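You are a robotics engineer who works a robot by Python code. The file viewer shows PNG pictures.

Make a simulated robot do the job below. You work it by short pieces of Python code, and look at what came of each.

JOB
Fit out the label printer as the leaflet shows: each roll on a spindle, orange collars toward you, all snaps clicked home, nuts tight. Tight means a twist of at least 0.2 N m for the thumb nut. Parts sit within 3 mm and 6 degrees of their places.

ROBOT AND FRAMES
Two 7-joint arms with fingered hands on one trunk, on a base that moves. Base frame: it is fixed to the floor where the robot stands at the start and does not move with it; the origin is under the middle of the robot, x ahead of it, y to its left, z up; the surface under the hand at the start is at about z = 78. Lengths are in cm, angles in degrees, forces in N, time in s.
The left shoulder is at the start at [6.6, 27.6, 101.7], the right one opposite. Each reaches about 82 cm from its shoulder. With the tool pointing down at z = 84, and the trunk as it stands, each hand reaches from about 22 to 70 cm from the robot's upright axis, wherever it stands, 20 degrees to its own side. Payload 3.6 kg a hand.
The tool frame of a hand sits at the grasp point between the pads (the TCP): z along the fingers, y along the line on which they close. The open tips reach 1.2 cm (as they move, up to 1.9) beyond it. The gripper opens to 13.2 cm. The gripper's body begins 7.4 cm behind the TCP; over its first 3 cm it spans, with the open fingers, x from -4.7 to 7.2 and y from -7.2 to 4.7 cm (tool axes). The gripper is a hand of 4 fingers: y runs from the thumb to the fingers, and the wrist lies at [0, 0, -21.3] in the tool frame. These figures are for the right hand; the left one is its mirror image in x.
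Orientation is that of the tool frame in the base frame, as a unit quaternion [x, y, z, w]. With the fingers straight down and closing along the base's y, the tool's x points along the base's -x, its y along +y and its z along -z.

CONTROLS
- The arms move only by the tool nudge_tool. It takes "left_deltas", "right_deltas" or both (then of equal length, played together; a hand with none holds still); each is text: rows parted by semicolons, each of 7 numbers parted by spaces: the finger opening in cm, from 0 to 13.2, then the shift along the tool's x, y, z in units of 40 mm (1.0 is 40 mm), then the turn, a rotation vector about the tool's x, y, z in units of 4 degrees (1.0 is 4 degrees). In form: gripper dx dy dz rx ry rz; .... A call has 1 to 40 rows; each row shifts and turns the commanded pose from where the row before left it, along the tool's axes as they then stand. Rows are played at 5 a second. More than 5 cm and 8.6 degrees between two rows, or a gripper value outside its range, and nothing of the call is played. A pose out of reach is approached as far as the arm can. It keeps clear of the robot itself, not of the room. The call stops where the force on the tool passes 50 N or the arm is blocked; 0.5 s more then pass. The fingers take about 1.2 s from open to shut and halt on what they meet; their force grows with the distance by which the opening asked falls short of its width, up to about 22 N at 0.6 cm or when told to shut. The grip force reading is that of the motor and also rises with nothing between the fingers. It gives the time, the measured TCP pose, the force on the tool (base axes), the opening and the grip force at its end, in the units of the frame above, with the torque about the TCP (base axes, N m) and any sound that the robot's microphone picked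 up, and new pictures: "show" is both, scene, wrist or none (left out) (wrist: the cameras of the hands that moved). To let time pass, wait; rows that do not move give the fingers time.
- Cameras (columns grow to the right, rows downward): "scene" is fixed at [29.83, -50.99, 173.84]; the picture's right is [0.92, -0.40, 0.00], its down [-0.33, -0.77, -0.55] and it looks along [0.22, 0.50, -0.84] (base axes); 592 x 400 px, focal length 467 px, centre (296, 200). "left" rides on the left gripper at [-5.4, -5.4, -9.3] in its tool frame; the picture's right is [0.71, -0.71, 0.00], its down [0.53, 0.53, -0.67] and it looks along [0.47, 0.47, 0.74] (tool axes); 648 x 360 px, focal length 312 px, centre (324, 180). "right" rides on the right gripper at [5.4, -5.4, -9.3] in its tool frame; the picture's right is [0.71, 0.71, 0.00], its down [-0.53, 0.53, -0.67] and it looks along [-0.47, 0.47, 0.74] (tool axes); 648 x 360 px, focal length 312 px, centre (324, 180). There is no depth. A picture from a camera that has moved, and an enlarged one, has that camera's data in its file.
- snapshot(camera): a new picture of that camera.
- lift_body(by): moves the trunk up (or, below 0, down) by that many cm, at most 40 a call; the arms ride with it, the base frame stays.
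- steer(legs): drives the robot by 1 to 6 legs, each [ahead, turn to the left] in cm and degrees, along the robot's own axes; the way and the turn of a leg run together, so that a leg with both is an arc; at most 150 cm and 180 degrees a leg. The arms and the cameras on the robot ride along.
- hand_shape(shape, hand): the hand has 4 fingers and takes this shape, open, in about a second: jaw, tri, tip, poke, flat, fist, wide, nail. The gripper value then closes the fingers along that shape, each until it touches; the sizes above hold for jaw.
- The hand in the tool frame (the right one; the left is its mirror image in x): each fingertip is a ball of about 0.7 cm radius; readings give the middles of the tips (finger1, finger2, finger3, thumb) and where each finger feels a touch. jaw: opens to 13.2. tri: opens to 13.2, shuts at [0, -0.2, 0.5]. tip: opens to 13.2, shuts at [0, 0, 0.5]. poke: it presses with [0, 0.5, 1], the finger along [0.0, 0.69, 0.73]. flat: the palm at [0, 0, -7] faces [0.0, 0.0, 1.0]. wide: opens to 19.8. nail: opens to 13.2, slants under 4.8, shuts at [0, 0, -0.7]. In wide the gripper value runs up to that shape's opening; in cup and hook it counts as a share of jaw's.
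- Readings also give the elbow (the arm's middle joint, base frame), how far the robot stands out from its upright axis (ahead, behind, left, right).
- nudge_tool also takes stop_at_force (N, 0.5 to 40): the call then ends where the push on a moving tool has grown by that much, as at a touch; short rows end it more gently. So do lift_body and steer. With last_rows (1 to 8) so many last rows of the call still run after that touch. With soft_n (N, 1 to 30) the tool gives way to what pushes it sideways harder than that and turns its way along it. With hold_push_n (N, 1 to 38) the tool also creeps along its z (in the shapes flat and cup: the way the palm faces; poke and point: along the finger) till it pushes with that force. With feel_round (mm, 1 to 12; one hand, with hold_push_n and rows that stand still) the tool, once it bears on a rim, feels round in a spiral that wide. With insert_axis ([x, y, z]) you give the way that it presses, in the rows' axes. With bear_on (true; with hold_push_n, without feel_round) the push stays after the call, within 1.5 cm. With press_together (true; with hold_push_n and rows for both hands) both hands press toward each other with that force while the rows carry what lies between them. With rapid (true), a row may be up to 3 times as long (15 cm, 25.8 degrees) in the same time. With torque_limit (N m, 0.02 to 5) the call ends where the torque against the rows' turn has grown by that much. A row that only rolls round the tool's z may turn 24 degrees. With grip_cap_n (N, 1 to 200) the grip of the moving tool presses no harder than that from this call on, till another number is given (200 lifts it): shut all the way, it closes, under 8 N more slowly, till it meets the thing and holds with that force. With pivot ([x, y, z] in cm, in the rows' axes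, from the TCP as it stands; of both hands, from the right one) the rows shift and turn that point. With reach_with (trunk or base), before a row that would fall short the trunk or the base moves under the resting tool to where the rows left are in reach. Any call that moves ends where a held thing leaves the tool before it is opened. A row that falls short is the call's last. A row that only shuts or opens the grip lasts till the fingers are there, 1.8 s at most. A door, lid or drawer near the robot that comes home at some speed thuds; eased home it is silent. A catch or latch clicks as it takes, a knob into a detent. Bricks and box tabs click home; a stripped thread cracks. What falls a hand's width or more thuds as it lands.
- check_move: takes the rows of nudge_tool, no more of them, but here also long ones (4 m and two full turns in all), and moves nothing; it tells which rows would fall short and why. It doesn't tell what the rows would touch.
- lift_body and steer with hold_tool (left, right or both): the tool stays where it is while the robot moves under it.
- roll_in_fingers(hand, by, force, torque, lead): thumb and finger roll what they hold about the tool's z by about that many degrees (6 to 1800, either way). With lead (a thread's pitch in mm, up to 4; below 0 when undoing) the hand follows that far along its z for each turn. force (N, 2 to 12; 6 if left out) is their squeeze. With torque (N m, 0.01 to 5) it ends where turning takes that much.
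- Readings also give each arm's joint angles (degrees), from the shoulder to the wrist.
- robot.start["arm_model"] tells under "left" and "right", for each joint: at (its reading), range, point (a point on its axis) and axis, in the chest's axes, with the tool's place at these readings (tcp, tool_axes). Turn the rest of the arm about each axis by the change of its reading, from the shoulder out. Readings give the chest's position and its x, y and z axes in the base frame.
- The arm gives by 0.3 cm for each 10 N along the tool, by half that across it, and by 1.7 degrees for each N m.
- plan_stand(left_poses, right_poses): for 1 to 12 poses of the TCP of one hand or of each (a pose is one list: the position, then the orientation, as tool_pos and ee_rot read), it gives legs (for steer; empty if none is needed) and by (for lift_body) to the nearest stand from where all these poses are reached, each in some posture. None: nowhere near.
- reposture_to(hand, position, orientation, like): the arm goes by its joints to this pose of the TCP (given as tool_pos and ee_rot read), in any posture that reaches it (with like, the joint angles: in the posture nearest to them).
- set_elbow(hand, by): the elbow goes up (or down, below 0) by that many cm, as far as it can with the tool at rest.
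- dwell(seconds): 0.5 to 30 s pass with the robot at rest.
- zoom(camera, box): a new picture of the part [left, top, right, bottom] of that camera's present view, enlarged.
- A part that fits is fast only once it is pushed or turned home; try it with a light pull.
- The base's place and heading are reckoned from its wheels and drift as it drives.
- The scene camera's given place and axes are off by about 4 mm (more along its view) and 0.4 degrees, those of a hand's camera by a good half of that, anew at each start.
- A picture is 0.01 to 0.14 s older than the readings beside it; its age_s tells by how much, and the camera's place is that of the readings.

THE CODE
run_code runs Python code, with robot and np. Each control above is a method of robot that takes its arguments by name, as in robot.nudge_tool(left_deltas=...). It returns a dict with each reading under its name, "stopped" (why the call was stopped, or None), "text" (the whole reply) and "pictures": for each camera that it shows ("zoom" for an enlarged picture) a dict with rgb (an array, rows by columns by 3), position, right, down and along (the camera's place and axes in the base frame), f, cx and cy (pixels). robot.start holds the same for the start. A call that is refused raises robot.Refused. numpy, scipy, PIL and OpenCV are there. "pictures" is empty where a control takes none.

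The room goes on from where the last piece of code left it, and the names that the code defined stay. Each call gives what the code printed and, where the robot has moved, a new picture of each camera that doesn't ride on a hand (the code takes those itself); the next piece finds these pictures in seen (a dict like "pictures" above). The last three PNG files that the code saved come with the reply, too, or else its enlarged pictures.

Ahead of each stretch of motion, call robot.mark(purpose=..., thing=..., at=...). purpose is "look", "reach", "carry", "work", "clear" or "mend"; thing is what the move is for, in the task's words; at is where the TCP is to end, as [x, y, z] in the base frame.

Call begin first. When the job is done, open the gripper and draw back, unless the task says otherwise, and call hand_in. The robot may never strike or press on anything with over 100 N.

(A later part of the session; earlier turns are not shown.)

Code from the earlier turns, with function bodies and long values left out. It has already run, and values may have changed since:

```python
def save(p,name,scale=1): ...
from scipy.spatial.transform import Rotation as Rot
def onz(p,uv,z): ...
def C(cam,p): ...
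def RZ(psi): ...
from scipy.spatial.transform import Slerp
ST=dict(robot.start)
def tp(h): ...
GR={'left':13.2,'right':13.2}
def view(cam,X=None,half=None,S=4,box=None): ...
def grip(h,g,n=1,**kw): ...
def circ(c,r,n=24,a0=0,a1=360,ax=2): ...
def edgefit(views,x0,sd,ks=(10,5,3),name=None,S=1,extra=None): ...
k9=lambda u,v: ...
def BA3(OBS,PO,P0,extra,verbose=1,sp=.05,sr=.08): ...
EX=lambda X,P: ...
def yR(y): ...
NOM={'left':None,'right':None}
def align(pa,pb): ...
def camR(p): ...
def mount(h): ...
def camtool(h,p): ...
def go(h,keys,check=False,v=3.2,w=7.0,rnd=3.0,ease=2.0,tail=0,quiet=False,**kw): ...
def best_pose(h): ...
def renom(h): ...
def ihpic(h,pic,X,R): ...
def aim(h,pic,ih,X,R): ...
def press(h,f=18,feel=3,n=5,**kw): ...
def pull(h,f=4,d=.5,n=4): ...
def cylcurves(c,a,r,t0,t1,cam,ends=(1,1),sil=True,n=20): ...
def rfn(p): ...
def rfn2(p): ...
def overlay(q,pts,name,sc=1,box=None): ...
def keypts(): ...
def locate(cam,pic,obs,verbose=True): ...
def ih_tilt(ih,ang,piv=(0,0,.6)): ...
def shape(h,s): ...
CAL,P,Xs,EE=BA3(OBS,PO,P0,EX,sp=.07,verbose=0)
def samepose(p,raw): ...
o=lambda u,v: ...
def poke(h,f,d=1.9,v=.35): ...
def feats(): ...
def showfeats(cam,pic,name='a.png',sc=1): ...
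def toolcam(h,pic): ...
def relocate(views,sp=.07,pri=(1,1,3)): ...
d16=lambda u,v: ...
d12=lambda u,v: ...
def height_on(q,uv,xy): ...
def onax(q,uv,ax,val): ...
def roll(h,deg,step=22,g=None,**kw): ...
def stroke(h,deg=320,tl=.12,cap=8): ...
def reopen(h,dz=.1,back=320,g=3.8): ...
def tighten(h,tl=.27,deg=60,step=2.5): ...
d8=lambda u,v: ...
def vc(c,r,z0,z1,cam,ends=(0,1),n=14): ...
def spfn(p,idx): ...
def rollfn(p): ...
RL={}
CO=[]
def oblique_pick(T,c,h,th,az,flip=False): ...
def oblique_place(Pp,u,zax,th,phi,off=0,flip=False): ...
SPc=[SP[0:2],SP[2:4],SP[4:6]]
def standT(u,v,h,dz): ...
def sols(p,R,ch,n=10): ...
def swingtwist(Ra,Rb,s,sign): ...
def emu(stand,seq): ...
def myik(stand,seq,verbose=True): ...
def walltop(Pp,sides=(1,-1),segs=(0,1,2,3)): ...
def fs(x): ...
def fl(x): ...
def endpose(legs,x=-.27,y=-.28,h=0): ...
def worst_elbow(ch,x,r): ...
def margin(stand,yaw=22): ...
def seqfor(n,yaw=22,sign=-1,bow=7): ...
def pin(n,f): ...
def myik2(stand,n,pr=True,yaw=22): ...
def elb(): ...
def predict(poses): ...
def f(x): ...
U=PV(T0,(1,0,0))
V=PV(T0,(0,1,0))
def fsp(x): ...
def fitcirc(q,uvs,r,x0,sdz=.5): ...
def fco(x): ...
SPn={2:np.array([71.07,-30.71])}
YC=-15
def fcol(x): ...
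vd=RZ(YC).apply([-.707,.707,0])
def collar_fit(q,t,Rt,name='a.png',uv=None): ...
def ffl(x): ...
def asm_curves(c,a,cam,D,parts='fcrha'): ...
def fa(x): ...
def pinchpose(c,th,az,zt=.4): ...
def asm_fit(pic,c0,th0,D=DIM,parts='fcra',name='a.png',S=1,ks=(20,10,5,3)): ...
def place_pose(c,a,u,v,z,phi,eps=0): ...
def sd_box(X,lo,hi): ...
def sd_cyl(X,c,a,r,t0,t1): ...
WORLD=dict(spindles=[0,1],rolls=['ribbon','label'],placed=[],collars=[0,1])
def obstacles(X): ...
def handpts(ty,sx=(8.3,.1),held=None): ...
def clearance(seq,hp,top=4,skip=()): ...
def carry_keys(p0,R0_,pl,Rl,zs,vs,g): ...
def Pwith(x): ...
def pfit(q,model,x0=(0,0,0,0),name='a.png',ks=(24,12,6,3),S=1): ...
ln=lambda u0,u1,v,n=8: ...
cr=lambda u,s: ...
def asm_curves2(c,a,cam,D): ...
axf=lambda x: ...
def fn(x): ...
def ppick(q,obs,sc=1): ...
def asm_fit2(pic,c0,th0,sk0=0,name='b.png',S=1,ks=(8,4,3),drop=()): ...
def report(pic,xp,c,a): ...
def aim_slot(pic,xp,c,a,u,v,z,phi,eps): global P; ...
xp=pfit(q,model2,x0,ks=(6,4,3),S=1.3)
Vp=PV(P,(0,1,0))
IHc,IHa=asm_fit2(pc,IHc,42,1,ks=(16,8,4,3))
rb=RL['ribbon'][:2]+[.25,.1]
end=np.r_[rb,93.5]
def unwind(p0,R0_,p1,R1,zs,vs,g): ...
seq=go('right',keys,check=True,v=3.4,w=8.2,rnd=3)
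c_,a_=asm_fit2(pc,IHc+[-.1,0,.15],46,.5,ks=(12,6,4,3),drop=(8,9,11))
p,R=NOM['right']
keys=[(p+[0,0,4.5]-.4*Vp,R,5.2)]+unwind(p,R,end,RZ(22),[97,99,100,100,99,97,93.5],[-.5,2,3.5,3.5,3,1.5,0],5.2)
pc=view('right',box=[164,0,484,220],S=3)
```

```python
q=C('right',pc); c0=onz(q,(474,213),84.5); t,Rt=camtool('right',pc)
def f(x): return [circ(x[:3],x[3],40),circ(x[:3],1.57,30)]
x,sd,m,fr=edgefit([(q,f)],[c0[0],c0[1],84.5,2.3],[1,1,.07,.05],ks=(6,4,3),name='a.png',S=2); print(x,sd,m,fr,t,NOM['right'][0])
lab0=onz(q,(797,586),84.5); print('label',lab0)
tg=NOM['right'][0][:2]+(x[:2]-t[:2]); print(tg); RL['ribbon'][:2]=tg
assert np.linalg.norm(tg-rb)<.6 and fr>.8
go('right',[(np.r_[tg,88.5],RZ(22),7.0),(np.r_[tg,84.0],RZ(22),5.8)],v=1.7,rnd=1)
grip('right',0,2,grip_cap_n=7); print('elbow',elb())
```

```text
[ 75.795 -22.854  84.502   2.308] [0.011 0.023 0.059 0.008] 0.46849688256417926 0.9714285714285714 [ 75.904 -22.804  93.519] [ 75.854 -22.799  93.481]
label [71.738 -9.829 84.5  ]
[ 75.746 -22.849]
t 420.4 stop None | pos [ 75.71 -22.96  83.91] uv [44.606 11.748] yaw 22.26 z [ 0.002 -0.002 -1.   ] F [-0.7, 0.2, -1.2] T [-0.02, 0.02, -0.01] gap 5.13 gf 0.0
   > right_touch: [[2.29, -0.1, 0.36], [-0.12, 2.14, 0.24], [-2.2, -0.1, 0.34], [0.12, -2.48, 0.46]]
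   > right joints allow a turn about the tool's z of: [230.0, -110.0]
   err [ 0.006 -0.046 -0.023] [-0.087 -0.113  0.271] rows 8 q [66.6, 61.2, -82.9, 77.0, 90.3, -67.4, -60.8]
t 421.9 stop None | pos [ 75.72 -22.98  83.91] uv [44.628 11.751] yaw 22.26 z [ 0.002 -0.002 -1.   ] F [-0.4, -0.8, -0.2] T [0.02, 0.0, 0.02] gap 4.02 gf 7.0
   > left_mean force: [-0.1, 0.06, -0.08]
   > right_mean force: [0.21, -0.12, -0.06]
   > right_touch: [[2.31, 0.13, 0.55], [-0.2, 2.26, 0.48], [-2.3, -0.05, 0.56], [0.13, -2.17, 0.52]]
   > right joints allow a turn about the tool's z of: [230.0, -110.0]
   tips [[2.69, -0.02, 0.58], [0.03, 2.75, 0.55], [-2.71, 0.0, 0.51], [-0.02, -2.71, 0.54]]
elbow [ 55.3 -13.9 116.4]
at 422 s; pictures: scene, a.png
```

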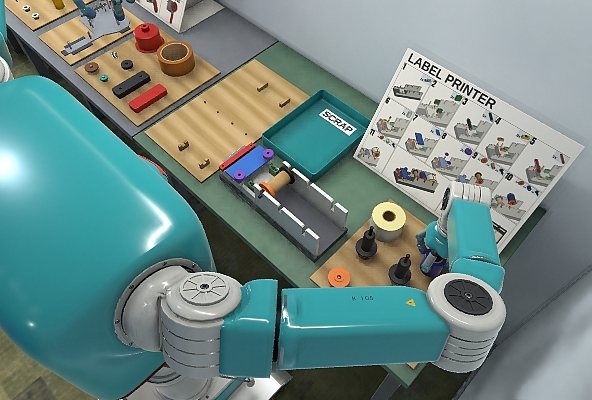

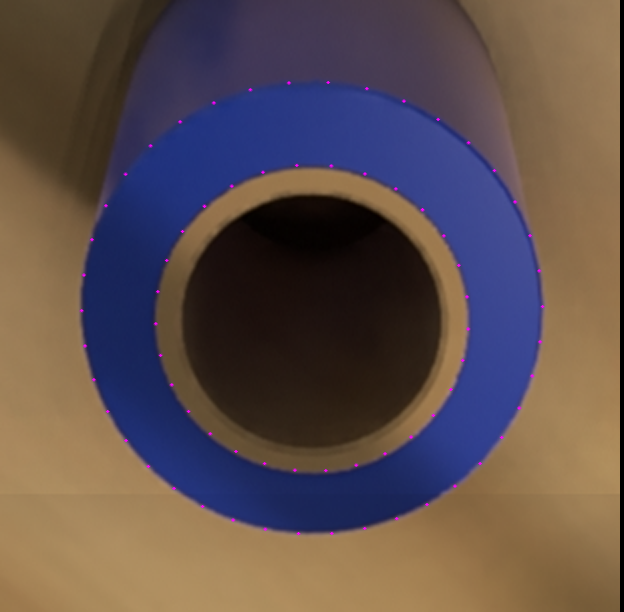

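```python
s2=SPc[1]+[.12,.12]; p=NOM['right'][0]
robot.mark(purpose='carry',thing='blue ribbon roll',at=[*map(float,s2),87.1])
keys=[(p+[0,0,6],RZ(22),0),(p+[0,0,11.5]-.8*V-.6*U,RZ(22),0),(np.r_[s2,97.3]+3.3*V+.3*U,RZ(22),0)]
go('right',keys,v=2.8,rnd=2); print('elbow',elb(),ST['right_fingertips'])
pc=view('right',box=[224,0,444,260],S=4); save(pc,'a.png')
```

```text
t 423.9 stop None | pos [ 70.87 -21.25  97.27] uv [41.29  7.83] yaw 21.79 z [-0.002  0.008 -1.   ] F [0.4, 0.2, -1.1] T [0.0, -0.04, 0.04] gap 4.0 gf 7.0
   > right_touch: [[2.36, 0.04, 0.45], [-0.07, 2.28, 0.47], [-2.33, -0.13, 0.49], [0.08, -2.27, 0.5]]
   > right joints allow a turn about the tool's z of: [220.0, -120.0]
   err [0.045 0.005 0.021] [ 0.384  0.107 -0.107] rows 8 q [77.5, 72.9, -79.0, 97.7, 95.8, -79.3, -49.4]
elbow [ 58.1 -16.4 123.7] [[2.69, -0.02, 0.58], [0.03, 2.75, 0.55], [-2.71, 0.0, 0.51], [-0.02, -2.71, 0.54]]
at 424 s; pictures: scene, a.png
```

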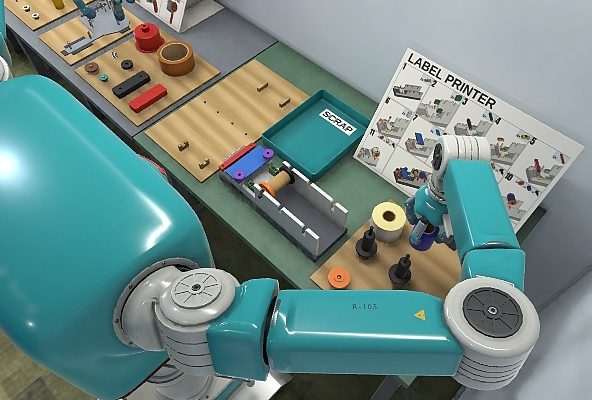

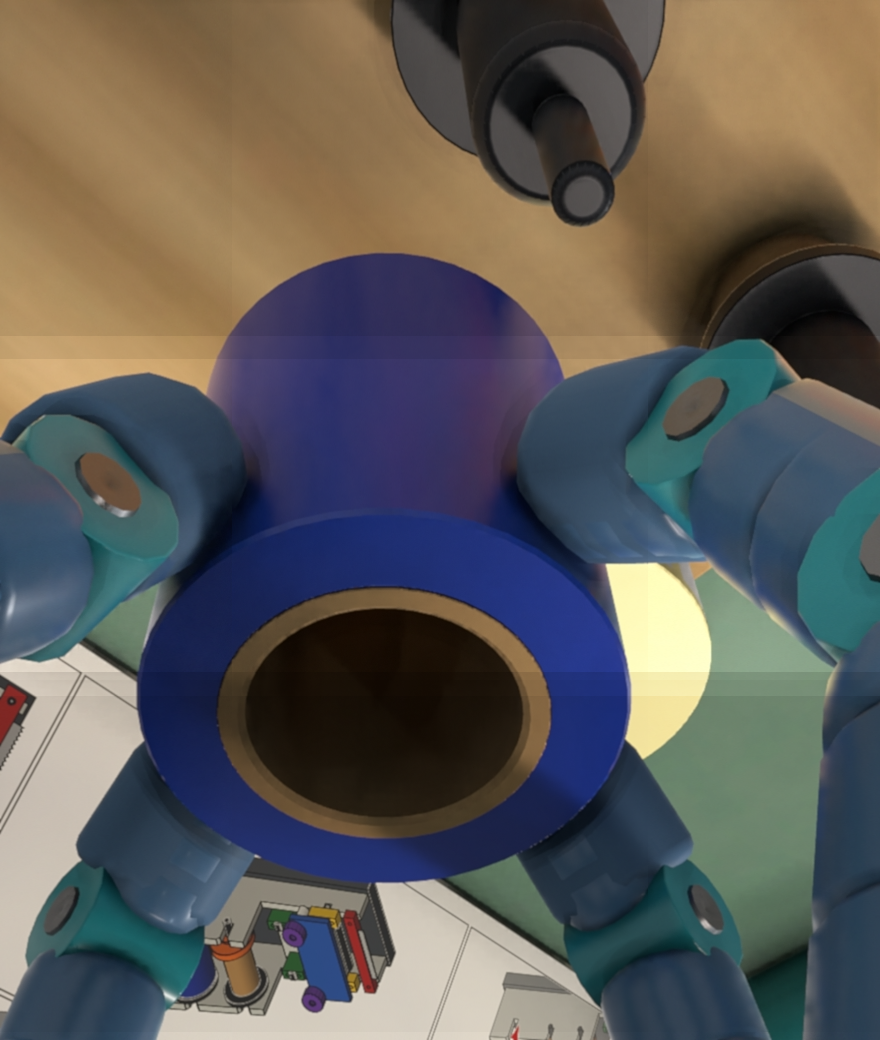

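```python
q=C('right',pc); cam=q['position']; t,Rt=camtool('right',pc); print('tool',t,'NOM',NOM['right'][0],'read',tp('right')[0])
print(onz(q,(583,196),90.77),onz(q,(560,121),87.7))
s0=onz(q,(583,196),90.77)
def fsp(x):
    c=x[:2]; return [circ([*c,90.77+x[2]],.27,24),circ([*c,87.7+x[2]],1.0,30,70,390)]
xs,sd,m,fr=edgefit([(q,fsp)],[s0[0],s0[1],0],[1,1,.06],ks=(8,5,3),name='a.png',S=3); print(xs,sd,m,fr)
t0,res=fitcirc(q,[(385,588),(385,838),(218,712),(551,712)],1.57,t+[0,0,.5]); print(t0,res)
def fro(x,r=2.31):
    top=x[:3]; a=np.array([x[3],x[4],1.]); a/=np.linalg.norm(a)
    cs=cylcurves(top,a,x[5],-5.5,0,cam,(1,0),sil=False,n=16); cs[0]=cs[0][4:-4]
    return cs+cylcurves(top,a,1.57,-5.5,0,cam,(0,1),sil=False,n=16)+[cylcurves(top,a,x[5],-5.5,-.05,cam,(0,1),sil=False,n=20)[0][k] for k in(slice(6,13),slice(28,35))]
xc,sd,m,fr=edgefit([(q,fro)],[*t0,0,0,2.31],[.5,.5,.3,.05,.05,.02],ks=(8,4,3),name='b.png',S=1.2); print(xc,sd,m,fr,'top in tool',Rt.inv().apply(xc[:3]-t),'tilt deg',np.degrees(xc[3:5]))
```

```text
tool [ 70.874 -21.209  97.372] NOM [ 70.84  -21.233  97.306] read [ 70.87 -21.25  97.27]
[ 67.665 -22.237  90.77 ] [ 67.651 -22.205  87.7  ]
[ 67.663 -22.217   0.105] [0.004 0.017 0.059] 0.37096527001093105 0.6851851851851852
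[ 70.855 -21.061  97.984] [ 0.01  0.01 -0.01 -0.01  0.  ]
[ 70.858 -21.072  97.993   0.001  -0.005   2.316] [0.005 0.01  0.013 0.001 0.001 0.006] 0.2787076069825031 0.9857142857142858 top in tool [-0.036  0.136 -0.62 ] tilt deg [ 0.081 -0.285]
at 424 s; pictures: a.png, b.png
```

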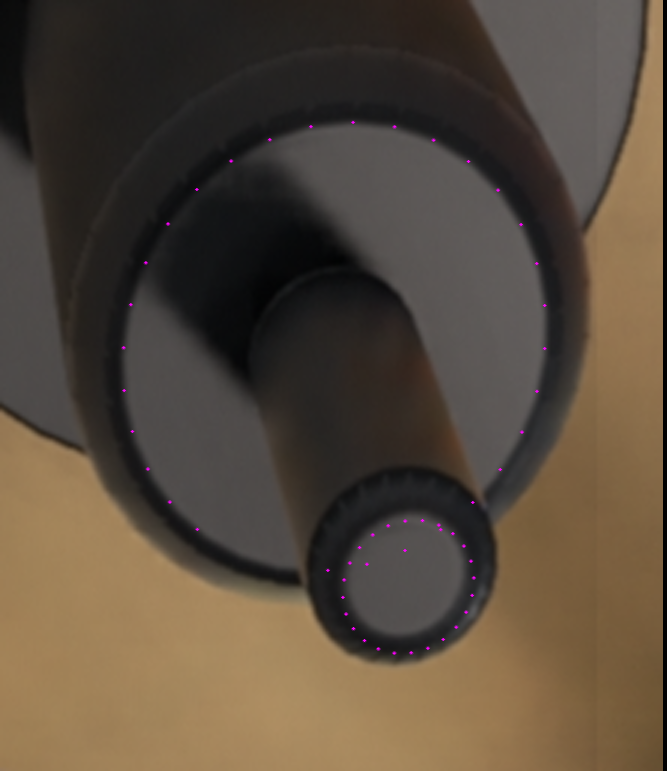

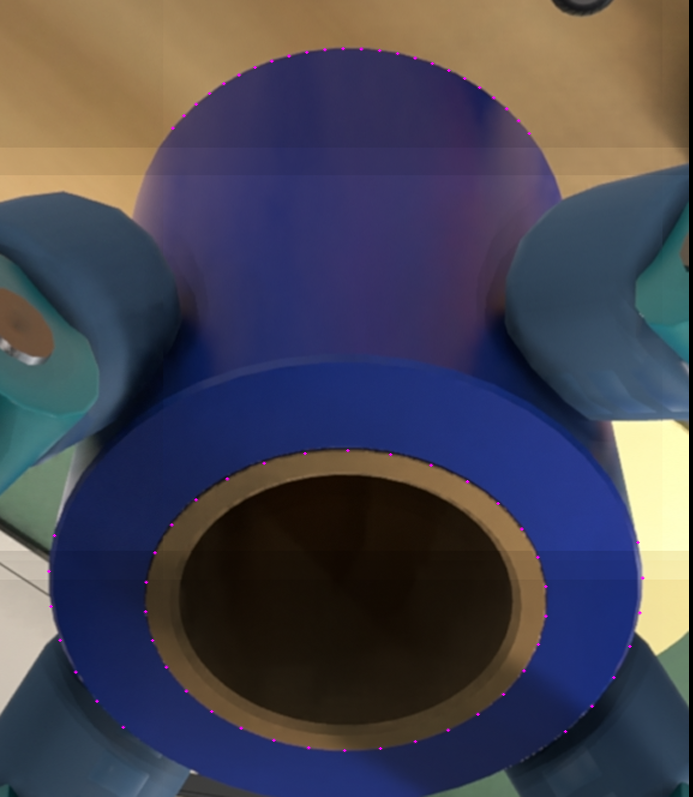

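```python
tg=NOM['right'][0][:2]+np.array([-3.18,-1.15]); SPn[1]=np.array([67.68,-22.24]); print(tg)
go('right',[(np.r_[tg,96.7],RZ(22),0),(np.r_[tg,93.4],RZ(22),0)],v=1.7,rnd=.8,quiet=True)
r=go('right',[(np.r_[tg,86.75],RZ(22),0)],v=.6,ease=1,stop_at_force=3.5); print('elbow',elb(),ST['right_fingertips'])
pc=view('right',box=[224,20,424,280],S=3); save(pc,'a.png')
```

```text
[ 67.66  -22.383]
t 428.9 stop stopped in row 13 (right hand): the force on the tool changed by as much as was asked; the commanded pose now lies on the row's line, as far along as the tool got | pos [ 67.71 -22.37  87.04] uv [41.215  4.478] yaw 21.90 z [ 0.002  0.002 -1.   ] F [0.8, -0.7, 1.5] T [-0.03, 0.0, -0.01] gap 4.03 gf 6.9
   > right_touch: [[2.32, 0.13, 0.5], [-0.14, 2.27, 0.5], [-2.34, -0.03, 0.45], [0.05, -2.2, 0.54]]
   > right joints allow a turn about the tool's z of: [210.0, -120.0]
   > stopped in row 13 (right hand): the force on the tool changed by as much as was asked; the commanded pose now lies on the row's line, as far along as the tool got
   err [-0.001  0.001  0.297] [ 0.108 -0.08  -0.104] rows 13 q [69.1, 71.7, -84.8, 102.8, 86.6, -67.6, -43.7]
elbow [ 58.9 -16.8 119.6] [[2.69, -0.02, 0.58], [0.03, 2.75, 0.55], [-2.71, 0.0, 0.51], [-0.02, -2.71, 0.54]]
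at 429 s; pictures: scene, a.png
```

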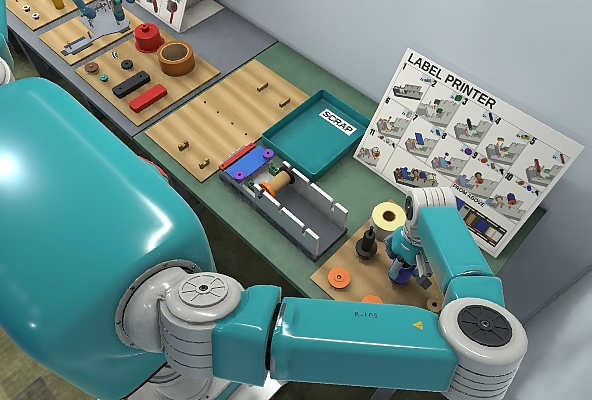

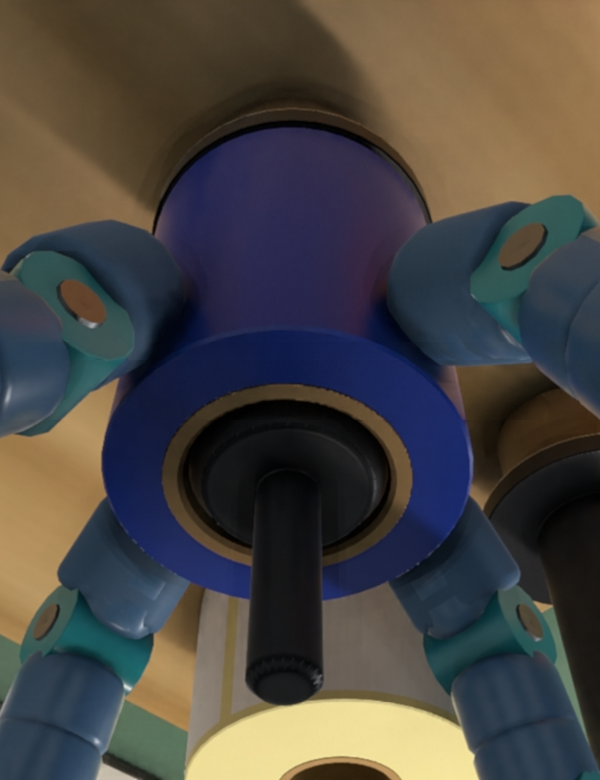

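```python
c2=CO[1][:2]+[.25,.02]; s2=SPn[1]
robot.mark(purpose='reach',thing='orange collar',at=[*map(float,c2),80.6])
grip('right',5.8,grip_cap_n=200)
p=NOM['right'][0]
keys=[(p+[0,0,5.5],RZ(18),5.8),(np.r_[(c2+s2)/2,93.5],RZ(0),6.2),(np.r_[c2,90],RZ(YC),6.2),(np.r_[c2,85.5],RZ(YC),6.2)]
go('right',keys,v=2.8,rnd=2); print('elbow',elb())
pc=view('right',box=[224,20,424,200],S=3)
q=C('right',pc); t,Rt=camtool('right',pc)
def fcol(x): return [circ([x[0],x[1],x[2]],2.39,36),circ([x[0],x[1],x[2]+.27],1.09,24)]
x,sd,m,fr=edgefit([(q,fcol)],[c2[0]+t[0]-NOM['right'][0][0],c2[1]+t[1]-NOM['right'][0][1],80.45],[1,1,.15],ks=(16,8,4,3),name='a.png',S=2); print(x,sd,m,fr)
print('tool by picture',t,'NOM',NOM['right'][0],'read',tp('right')[0]); print(NOM['right'][0]+(x[:3]-t))
```

```text
t 430.1 stop None | pos [ 67.69 -22.31  86.97] uv [41.152  4.481] yaw 21.90 z [-0.001  0.004 -1.   ] F [-0.1, 0.7, 0.5] T [-0.03, 0.02, 0.03] gap 5.69 gf 0.1
   > left_mean force: [-0.14, -0.01, -0.05]
   > right_mean force: [0.25, -0.52, 1.07]
   > right joints allow a turn about the tool's z of: [210.0, -120.0]
   tips [[3.69, 0.05, 0.43], [-0.01, 3.55, 0.62], [-3.58, 0.04, 0.55], [0.05, -3.65, 0.67]]
t 432.7 stop None | pos [ 59.57 -25.67  85.57] uv [41.411 -4.303] yaw -14.93 z [-0.001 -0.006 -1.   ] F [0.5, -0.4, -0.5] T [0.03, -0.03, -0.03] gap 6.0 gf 0.1
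   > right joints allow a turn about the tool's z of: [170.0, -180.0]
   err [ 0.184 -0.054  0.135] [-0.404  0.064  0.131] rows 11 q [63.6, 80.3, -86.9, 121.7, 77.2, -64.1, 4.8]
elbow [ 61.5 -21.1 120.4]
[ 59.406 -25.78   80.566] [0.009 0.006 0.02 ] 0.21403271639976412 0.9833333333333333
tool by picture [ 59.507 -25.785  85.7  ] NOM [ 59.465 -25.706  85.581] read [ 59.57 -25.67  85.57]
[ 59.364 -25.701  80.448]
at 433 s; pictures: scene, a.png
```

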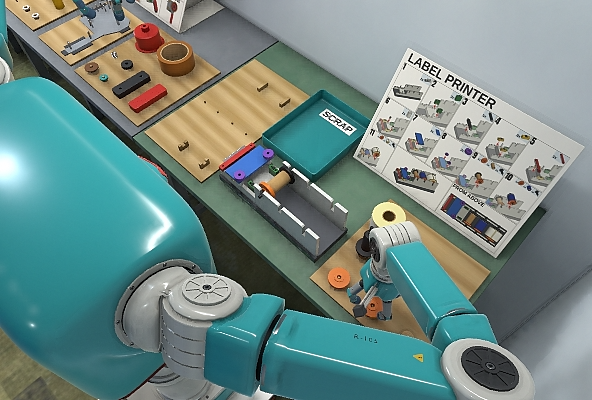

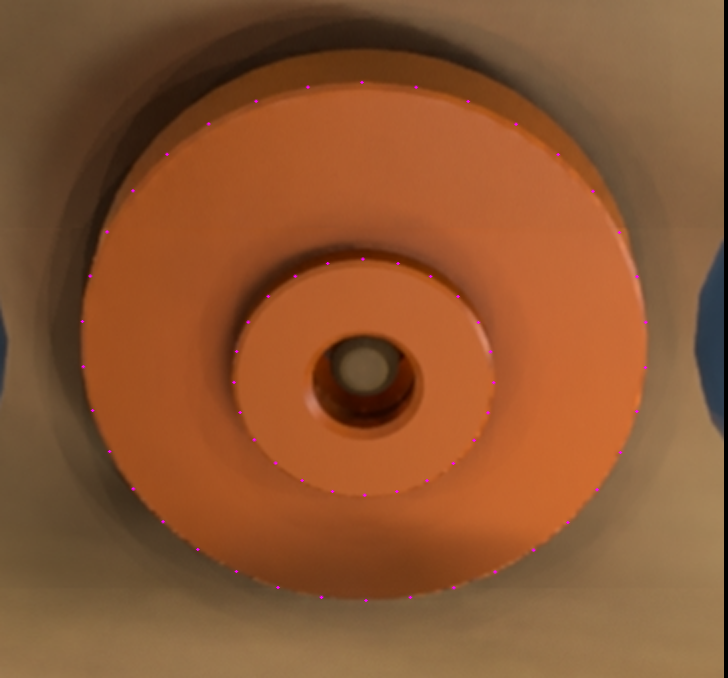

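```python
tg=NOM['right'][0]+np.array([-.12,-.03,-4.87])
go('right',[(np.r_[tg[:2],83.5],RZ(YC),6.0),(tg,RZ(YC),5.7)],v=2.0,rnd=1)
grip('right',0,2,grip_cap_n=14)
assert all(t_ is not None for t_ in ST['right_touch'])
robot.mark(purpose='carry',thing='orange collar',at=[*map(float,s2),88.8])
p=NOM['right'][0]
keys=[(p+[0,0,3.5],RZ(YC),0),(np.r_[s2,90.2]-7.4*vd,RZ(YC),0),(np.r_[s2,92.6]-4.8*vd,RZ(YC),0)]
go('right',keys,v=2.4,rnd=1.5); print('elbow',elb(),ST['right_fingertips'])
pc=view('right',box=[234,70,414,270],S=4); save(pc,'a.png')
q=C('right',pc); t,Rt=camtool('right',pc); print('tool',t,'NOM',NOM['right'][0],'read',tp('right')[0])
xc,sd,m,fr=collar_fit(q,t,Rt,'b.png'); print(xc,sd,m,fr,'in tool',Rt.inv().apply(xc[:3]-t),'tilt',np.degrees(xc[3:5]))
```

```text
t 434.1 stop None | pos [ 59.41 -25.74  80.75] uv [41.42  -4.477] yaw -14.95 z [ 0.002  0.002 -1.   ] F [-0.2, 0.1, 0.2] T [0.02, -0.01, -0.03] gap 5.68 gf 0.0
   > right joints allow a turn about the tool's z of: [170.0, -180.0]
   err [ 0.062 -0.028  0.064] [ 0.041 -0.108  0.051] rows 5 q [58.5, 76.0, -88.5, 117.2, 71.3, -59.8, 5.9]
t 435.4 stop None | pos [ 59.34 -25.77  80.73] uv [41.423 -4.553] yaw -14.95 z [ 0.004  0.001 -1.   ] F [0.3, 0.0, -0.5] T [-0.02, -0.03, 0.0] gap 4.13 gf 14.0
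   > left_mean force: [0.17, -0.11, -0.05]
   > right_mean force: [0.09, 0.04, 0.28]
   > right_touch: [[2.49, 0.05, 0.47], [0.06, 2.43, 0.53], [-2.25, 0.04, 0.52], [-0.07, -2.29, 0.47]]
   > right joints allow a turn about the tool's z of: [170.0, -180.0]
   tips [[2.83, -0.02, 0.52], [-0.01, 2.68, 0.44], [-2.64, 0.0, 0.48], [0.04, -2.7, 0.46]]
t 437.5 stop None | pos [ 63.44 -24.72  92.52] uv [41.897 -0.348] yaw -14.95 z [ 0.002  0.002 -1.   ] F [0.3, -0.3, -0.5] T [0.02, 0.05, -0.03] gap 4.09 gf 13.8
   > right_touch: [[2.39, 0.02, 0.51], [-0.03, 2.38, 0.54], [-2.31, -0.05, 0.52], [0.08, -2.33, 0.53]]
   > right joints allow a turn about the tool's z of: [170.0, -170.0]
   err [-0.061 -0.006 -0.003] [ 0.06  -0.163  0.1  ] rows 8 q [72.3, 82.3, -82.8, 117.0, 89.4, -71.3, -2.9]
elbow [ 61.  -20.9 123.3] [[2.76, 0.06, 0.5], [-0.01, 2.68, 0.44], [-2.64, 0.0, 0.48], [0.04, -2.7, 0.46]]
tool [ 63.486 -24.571  92.674] NOM [ 63.505 -24.641  92.599] read [ 63.44 -24.72  92.52]
[ 63.472 -24.485  92.445   0.     -0.007   1.101] [0.008 0.006 0.012 0.004 0.004 0.004] 0.4424150049398944 0.9696969696969697 in tool [0.036 0.079 0.229] tilt [ 0.011 -0.413]
at 437 s; pictures: scene, a.png, b.png
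```

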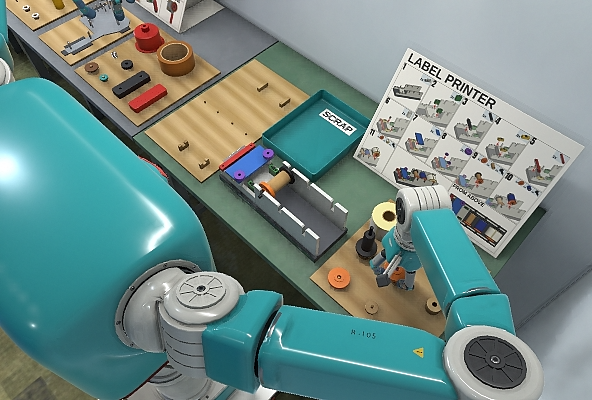

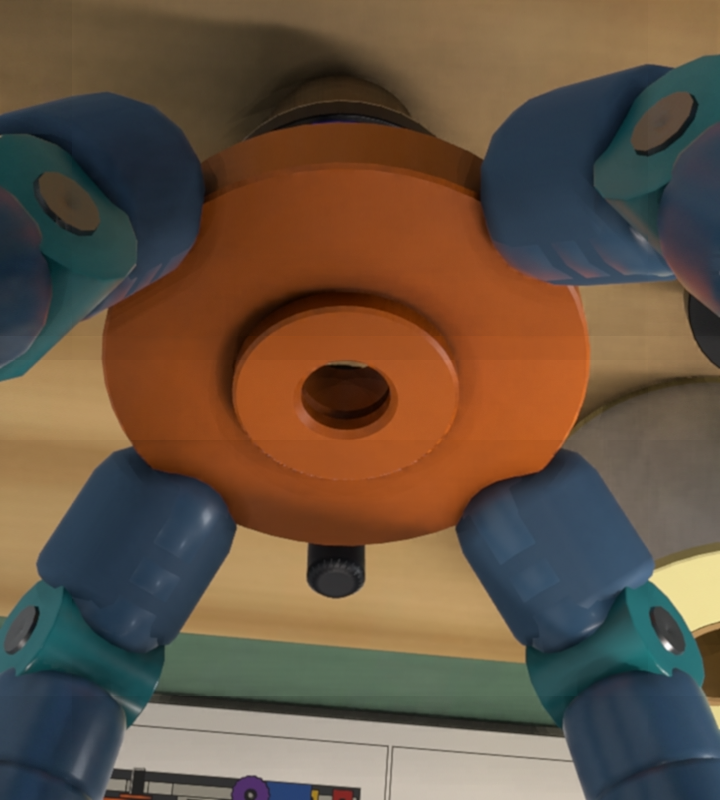

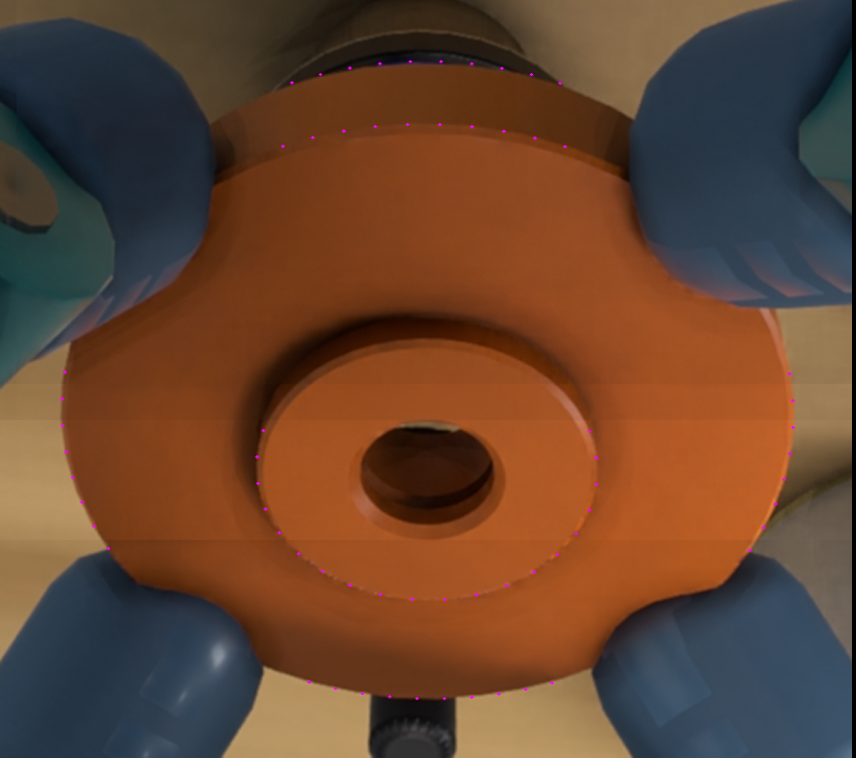

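```python
dzp=(t[2]-tp('right')[0][2])/2
tip=onz(q,(336,581),90.77+dzp); d=tip[:2]-xc[:2]; print('tip',tip,'delta',d,'by stored place',s2+[.06,0]-(xc[:2]+(tp('right')[0][:2]-t[:2])/2))
d=.65*d+.35*(s2+[.06,0]-(xc[:2]+(tp('right')[0][:2]-t[:2])/2)); assert np.linalg.norm(d-4.8*vd[:2])<.5
tg=NOM['right'][0][:2]+d
go('right',[(np.r_[tg,92.9]-.6*vd,RZ(YC),0),(np.r_[tg,92.35],RZ(YC),0)],v=1.6,rnd=.5,quiet=True)
r=go('right',[(np.r_[tg,88.4],RZ(YC),0)],v=.5,ease=1,stop_at_force=6); print('elbow',elb(),ST['right_fingertips'])
pc=view('right',box=[234,40,414,240],S=4); save(pc,'a.png')
```

```text
tip [ 67.699 -22.263  90.847] delta [4.226 2.223] by stored place [4.29 2.32]
t 441.4 stop stopped in row 9 (right hand): the force on the tool changed by as much as was asked; the commanded pose now lies on the row's line, as far along as the tool got | pos [ 67.62 -22.34  88.84] uv [41.155  4.405] yaw -15.17 z [ 0.     0.002 -1.   ] F [0.8, -0.3, 2.9] T [-0.02, 0.0, 0.01] gap 4.12 gf 14.1
   > right_touch: [[2.42, -0.06, 0.57], [-0.04, 2.37, 0.48], [-2.29, 0.01, 0.55], [-0.03, -2.34, 0.46]]
   > right joints allow a turn about the tool's z of: [180.0, -160.0]
   > heard: snap
   > stopped in row 9 (right hand): the force on the tool changed by as much as was asked; the commanded pose now lies on the row's line, as far along as the tool got
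   err [-0.083  0.077  0.541] [ 0.076 -0.002 -0.173] rows 9 q [69.9, 72.9, -82.8, 103.9, 88.0, -70.2, -6.8]
elbow [ 59.1 -17.3 119.9] [[2.76, 0.06, 0.5], [-0.01, 2.68, 0.44], [-2.64, 0.0, 0.48], [0.04, -2.7, 0.46]]
at 441 s; pictures: scene, a.png
```

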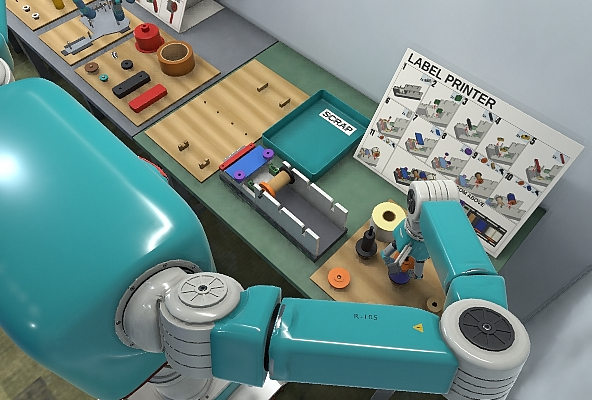

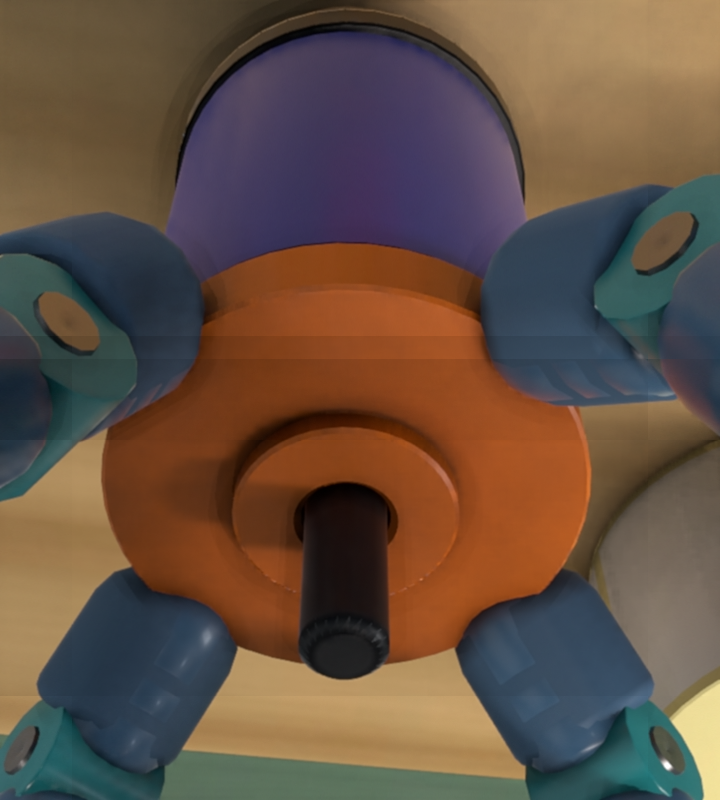

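```python
WORLD.update(spindles=[0],rolls=['label'],collars=[0],placed=['core']); s2=np.array([67.68,-22.27]); SPn[1]=s2
for az in(-22,20):
    print('pick az',az); clearance([pinchpose(np.r_[s2,85.1],40,az)],handpts(4.1,(9.65,-.9)),4)
for th in(40,48):
    a=np.array([-np.sin(np.radians(th)),0,-np.cos(np.radians(th))]); c=np.array([0,0,.45])-.15*a
    for eps in(0,6.5):
        for phi in(0,6,12,18):
            print('th',th,'eps',eps,'phi',phi,end=''); clearance([place_pose(c,a,P['s2'],0,87.0,phi,eps)],handpts(2.8,(8.2,.1)),4)
```

```text
pick az -22
  clearances [((0.22, 0), ('table', '+x')), ((0.85, 0), ('spindle0', '+y')), ((1.52, 0), ('peg1', '+x')), ((3.01, 0), ('peg0', '+x'))]
pick az 20
  clearances [((0.22, 0), ('table', '+x')), ((1.12, 0), ('peg1', '+x')), ((3.27, 0), ('spindle0', '+y')), ((4.03, 0), ('socket1', '+y'))]
th 40 eps 0 phi 0  clearances [((-0.44, 0), ('placed core', 'thumb')), ((0.03, 0), ('base', '-x')), ((0.03, 0), ('wall-1', '-x')), ((0.64, 0), ('wall-1', '+y'))]
th 40 eps 0 phi 6  clearances [((0.03, 0), ('wall-1', '-x')), ((0.04, 0), ('placed core', 'thumb')), ((0.06, 0), ('base', '-x')), ((0.22, 0), ('wall-1', '+y'))]
th 40 eps 0 phi 12  clearances [((-0.06, 0), ('wall-1', '+y')), ((0.03, 0), ('wall-1', '-x')), ((0.16, 0), ('base', '-x')), ((0.48, 0), ('placed core', 'thumb'))]
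th 40 eps 0 phi 18  clearances [((-0.61, 0), ('wall-1', '+y')), ((0.03, 0), ('wall-1', '-x')), ((0.32, 0), ('base', '-x')), ((0.93, 0), ('placed core', 'thumb'))]
th 40 eps 6.5 phi 0  clearances [((-0.1, 0), ('placed core', 'thumb')), ((0.68, 0), ('wall-1', '-x')), ((0.89, 0), ('base', '-x')), ((1.12, 0), ('wall-1', '+y'))]
th 40 eps 6.5 phi 6  clearances [((0.35, 0), ('placed core', 'thumb')), ((0.68, 0), ('wall-1', '-x')), ((0.7, 0), ('wall-1', '+y')), ((0.91, 0), ('base', '-x'))]
th 40 eps 6.5 phi 12  clearances [((0.37, 0), ('wall-1', '+y')), ((0.68, 0), ('wall-1', '-x')), ((0.78, 0), ('placed core', 'thumb')), ((0.99, 0), ('base', '-x'))]
th 40 eps 6.5 phi 18  clearances [((-0.05, 0), ('wall-1', '+y')), ((0.68, 0), ('wall-1', '-x')), ((1.12, 0), ('base', '-x')), ((1.18, 0), ('placed core', 'thumb'))]
th 48 eps 0 phi 0  clearances [((-0.04, 0), ('placed core', 'thumb')), ((0.82, 0), ('wall-1', '-x')), ((1.08, 0), ('base', '-x')), ((1.21, 0), ('wall-1', '+y'))]
th 48 eps 0 phi 6  clearances [((0.41, 0), ('placed core', 'thumb')), ((0.8, 0), ('wall-1', '+y')), ((0.82, 0), ('wall-1', '-x')), ((1.11, 0), ('base', '-x'))]
th 48 eps 0 phi 12  clearances [((0.47, 0), ('wall-1', '+y')), ((0.82, 0), ('placed core', 'thumb')), ((0.82, 0), ('wall-1', '-x')), ((1.18, 0), ('base', '-x'))]
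th 48 eps 0 phi 18  clearances [((0.06, 0), ('wall-1', '+y')), ((0.82, 0), ('wall-1', '-x')), ((1.18, 0), ('placed core', 'thumb')), ((1.31, 0), ('base', '-x'))]
th 48 eps 6.5 phi 0  clearances [((0.12, 0), ('placed core', 'thumb')), ((1.37, 0), ('wall-1', '-x')), ((1.61, 0), ('wall-1', '+y')), ((1.61, 0), ('wall-1', 'thumb'))]
th 48 eps 6.5 phi 6  clearances [((0.51, 0), ('placed core', 'thumb')), ((1.28, 0), ('wall-1', '+y')), ((1.37, 0), ('wall-1', '-x')), ((1.93, 0), ('wall-1', 'thumb'))]
th 48 eps 6.5 phi 12  clearances [((0.9, 0), ('placed core', 'thumb')), ((0.93, 0), ('wall-1', '+y')), ((1.37, 0), ('wall-1', '-x')), ((2.11, 0), ('base', '-x'))]
th 48 eps 6.5 phi 18  clearances [((0.63, 0), ('wall-1', '+y')), ((1.23, 0), ('placed core', 'thumb')), ((1.37, 0), ('wall-1', '-x')), ((2.21, 0), ('base', '-x'))]
at 441 s; pictures: none, as the robot has not moved
```

```python
pp,Rp=pinchpose(np.r_[s2,85.15],40,-20,.45)
robot.mark(purpose='reach',thing='spindle with blue ribbon',at=pp.tolist())
grip('right',5.4,grip_cap_n=200); shape('right','tip'); renom('right')
p,R=NOM['right']; mid=Slerp([0,1],Rot.concatenate([R,Rp]))(.7)
keys=[(pp+[0,0,2.0],mid,7.8),(pp+[0,0,.15],Rp,6.8)]
seq=go('right',keys,check=True,v=1.6,w=6,rnd=1)
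for s_ in seq[1::2]: clearance([s_],handpts(s_[2]/2+.7,(9.65,-.9)),2)
go('right',keys,v=1.6,w=6,rnd=1); print('elbow',elb(),ST['right_fingertips'])
pc=view('right',box=[184,20,464,330],S=3); save(pc,'a.png')
IHc,IHa=asm_fit2(pc,[.1,0,.75],40,0,ks=(20,10,5,3),drop=(1,8,9,11))
```

```text
t 442.4 stop None | pos [ 67.61 -22.48  88.79] uv [41.282  4.346] yaw -15.17 z [ 0.  0. -1.] F [0.4, -0.4, -0.2] T [0.04, -0.02, 0.02] gap 5.37 gf 0.0
   > left_mean force: [-0.2, -0.08, 0.03]
   > right_mean force: [-0.29, -0.05, 1.78]
   > right joints allow a turn about the tool's z of: [180.0, -160.0]
   tips [[3.46, 0.04, 0.53], [0.04, 3.41, 0.5], [-3.28, 0.0, 0.54], [-0.01, -3.39, 0.5]]
tip 12.6 [[8.98, 0.01, -0.42], [-0.03, 7.19, 0.48], [-9.28, -0.03, -0.55], [0.02, -7.18, 0.54]]
10 rows: every row is in reach
  clearances [((3.47, 0), ('spindle0', '+y')), ((3.92, 0), ('label', '+y'))]
  clearances [((2.82, 0), ('spindle0', '+y')), ((4.27, 0), ('label', '+y'))]
  clearances [((1.98, 0), ('spindle0', '+y')), ((3.79, 0), ('peg0', '+x'))]
  clearances [((1.4, 0), ('spindle0', '+y')), ((1.99, 0), ('table', '+x'))]
  clearances [((0.46, 0), ('table', '+x')), ((0.96, 0), ('spindle0', '+y'))]
t 445.9 stop None | pos [ 67.35 -22.29  85.51] uv [41.013  4.17 ] yaw 2.27 z [ 0.641  0.022 -0.767] F [-0.7, 0.7, -0.1] T [0.03, 0.02, -0.02] gap 6.21 gf 0.0
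   > right joints allow a turn about the tool's z of: [260.0, -230.0]
   err [-0.06   0.104 -0.097] [-0.168  0.076  0.247] rows 10 q [58.6, 72.1, -90.3, 126.9, 21.3, -72.5, 20.0]
elbow [ 59.8 -19.2 115.8] [[9.26, -0.03, -0.73], [0.02, 3.46, 0.56], [-9.25, -0.07, -0.66], [-0.04, -3.86, 0.53]]
in hand [ 0.216 -0.102  0.517 40.533 -0.01 ] [0.005 0.006 0.007 0.102 0.084] 0.7 0.84
at 446 s; pictures: scene, a.png, b.png
```

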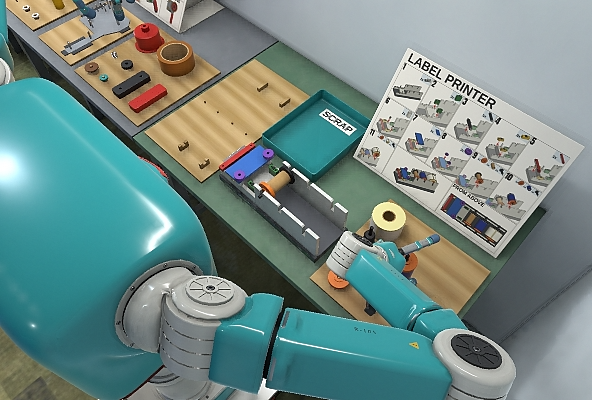

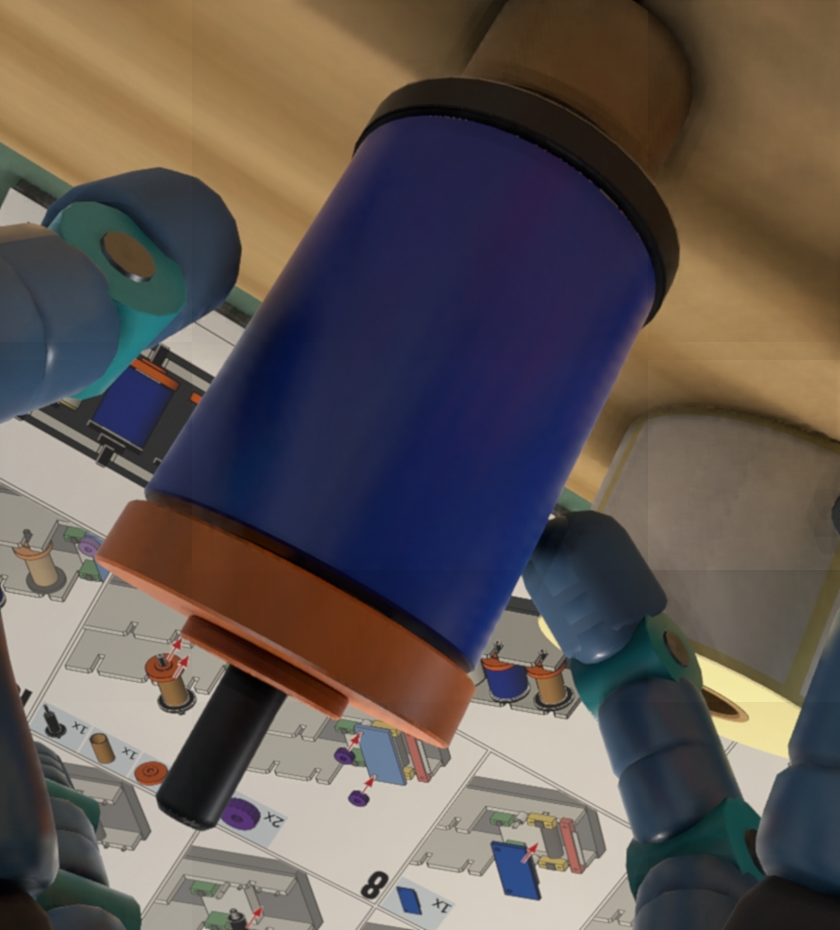

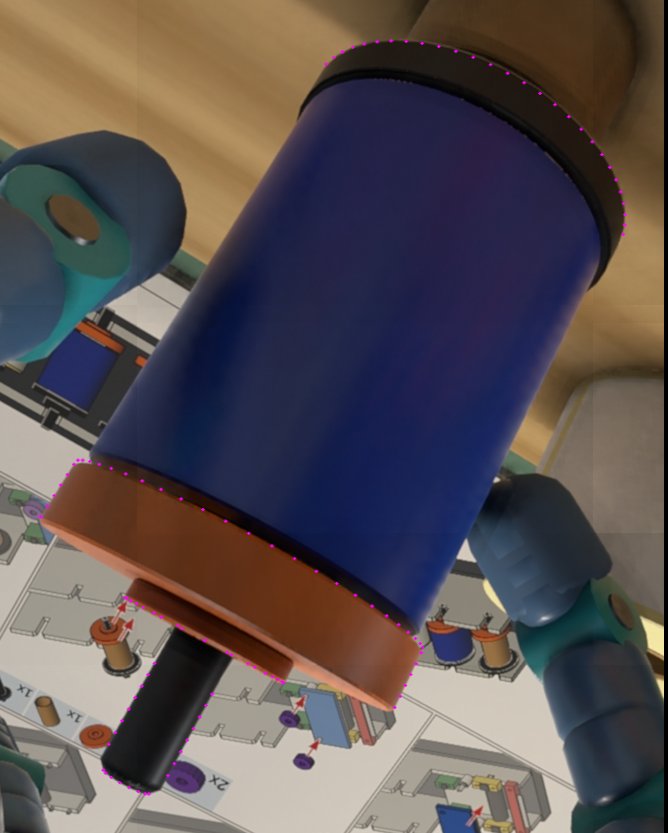

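```python
r=grip('right',4.35,4,grip_cap_n=7)
```

```text
t 447.8 stop None | pos [ 67.34 -22.3   85.54] uv [41.018  4.157] yaw 2.27 z [ 0.641  0.022 -0.767] F [-0.4, -1.4, 1.0] T [-0.04, 0.0, 0.04] gap 4.25 gf 0.7
   > left_mean force: [0.15, -0.05, 0.05]
   > right_mean force: [0.03, -0.05, 0.27]
   > right_touch: [-, [0.05, 2.15, 0.52], -, [0.03, -2.29, 0.55]]
   > right joints allow a turn about the tool's z of: [260.0, -230.0]
   tips [[8.81, 0.02, -0.36], [-0.03, 2.63, 0.54], [-8.73, 0.01, -0.18], [-0.05, -2.81, 0.53]]
at 448 s; pictures: scene
```

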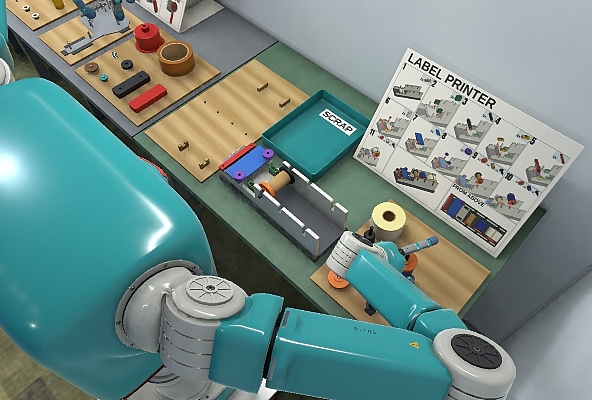

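```python
r=grip('right',3.9,4,grip_cap_n=9)
```

```text
t 449.2 stop None | pos [ 67.36 -22.3   85.52] uv [41.025  4.176] yaw 2.27 z [ 0.641  0.022 -0.767] F [0.4, -1.0, 0.6] T [-0.01, 0.0, 0.0] gap 4.14 gf 8.2
   > left_mean force: [0.03, 0.22, -0.11]
   > right_mean force: [-0.16, -0.05, 0.58]
   > right_touch: [-, [0.02, 2.24, 0.45], -, [0.07, -2.33, 0.5]]
   > right joints allow a turn about the tool's z of: [260.0, -230.0]
   tips [[7.61, 0.02, 0.38], [0.01, 2.6, 0.49], [-7.75, 0.05, 0.33], [0.01, -2.65, 0.53]]
at 449 s; pictures: scene
```

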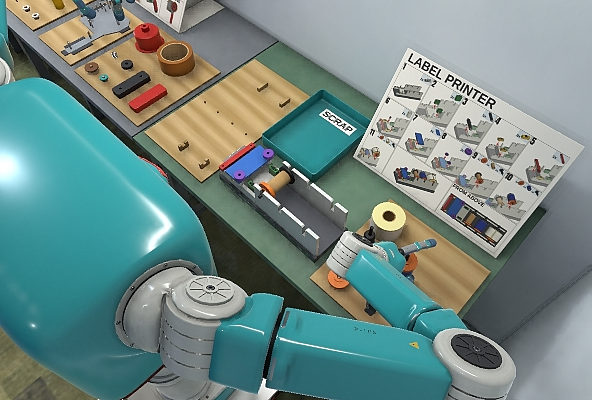

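```python
Pbefore=dict(P); P=Pwith([.28,-.09,0,.1]); xp=np.zeros(4)
renom('right'); p,R=NOM['right']; G=3.9
ph,Rh=place_pose(IHc,IHa,P['s2'],-.9,91.9,9,6.5)
robot.mark(purpose='carry',thing='spindle with blue ribbon',at=place_pose(IHc,IHa,P['s2'],0,86.9,9,6.5)[0].tolist())
keys=[(p+[0,0,2.6],R,G),(p+[0,0,5.5],R,G)]+carry_keys(p,R,ph,Rh,[96.5,99.5,100.3,100,99.3,98.3,96.5],[1.5,4,5.5,6,5,2.5,0],G)+[(ph,Rh,G)]
seq=go('right',keys,check=True,v=2.6,w=8,rnd=2.2,ease=3); clearance(seq,handpts(2.63,(7.7,.35),(IHc,IHa,2.31)),6,skip=('table',)); predict([k[:2] for k in keys]); print([ (s_[0]-p).round(2) for s_ in seq[:6]])
```

```text
33 rows: every row is in reach
  clearances [((1.15, 32), ('wall-1', '-x')), ((1.29, 0), ('socket1', 'held')), ((1.61, 32), ('wall-1', 'held')), ((1.68, 0), ('spindle0', '+y')), ((2.17, 0), ('peg1', '+x')), ((2.23, 32), ('wall+1', 'held'))]
    [ 61.  74. -89. 129.  25. -73.  18.] e 0.00 elbow [ 60.4 -19.4 117.5] worst 60.8
    [ 64.  77. -88. 132.  30. -75.  17.] e 0.00 elbow [ 60.8 -19.8 119.3] worst 61.2
    [ 71.  80. -84. 133.  40. -75.  11.] e 0.01 elbow [ 60.9 -20.3 122.5] worst 61.4
    [ 81.  75. -87. 132.  46. -76. -18.] e 0.00 elbow [ 58.7 -17.4 124.4] worst 59.4
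    [ 88.  69. -91. 131.  47. -75. -44.] e 0.02 elbow [ 56.  -14.7 125.7] worst 57.2
    [ 93.  63. -97. 131.  46. -74. -68.] e 0.01 elbow [ 52.9 -12.2 126.9] worst 54.8
    [  98.   55. -102.  133.   44.  -74.  -89.] e 0.00 elbow [ 49.  -10.  128.3] worst 52.1
    [ 104.   46. -108.  136.   42.  -75. -106.] e 0.00 elbow [ 43.7  -8.  129.7] worst 48.7
    [ 109.   33. -113.  136.   39.  -76. -123.] e 0.00 elbow [ 36.3  -6.7 130.7] worst 44.6
    [ 103.   28. -117.  133.   33.  -78. -120.] e 0.00 elbow [ 35.3  -5.6 126.8] worst 45.1
[array([0.  , 0.  , 0.48]), array([0.  , 0.  , 1.81]), array([0.  , 0.  , 3.99]), array([0.27, 0.11, 6.5 ]), array([0.89, 0.36, 8.97]), array([ 1.35,  0.84, 11.  ])]
at 449 s; pictures: scene
```

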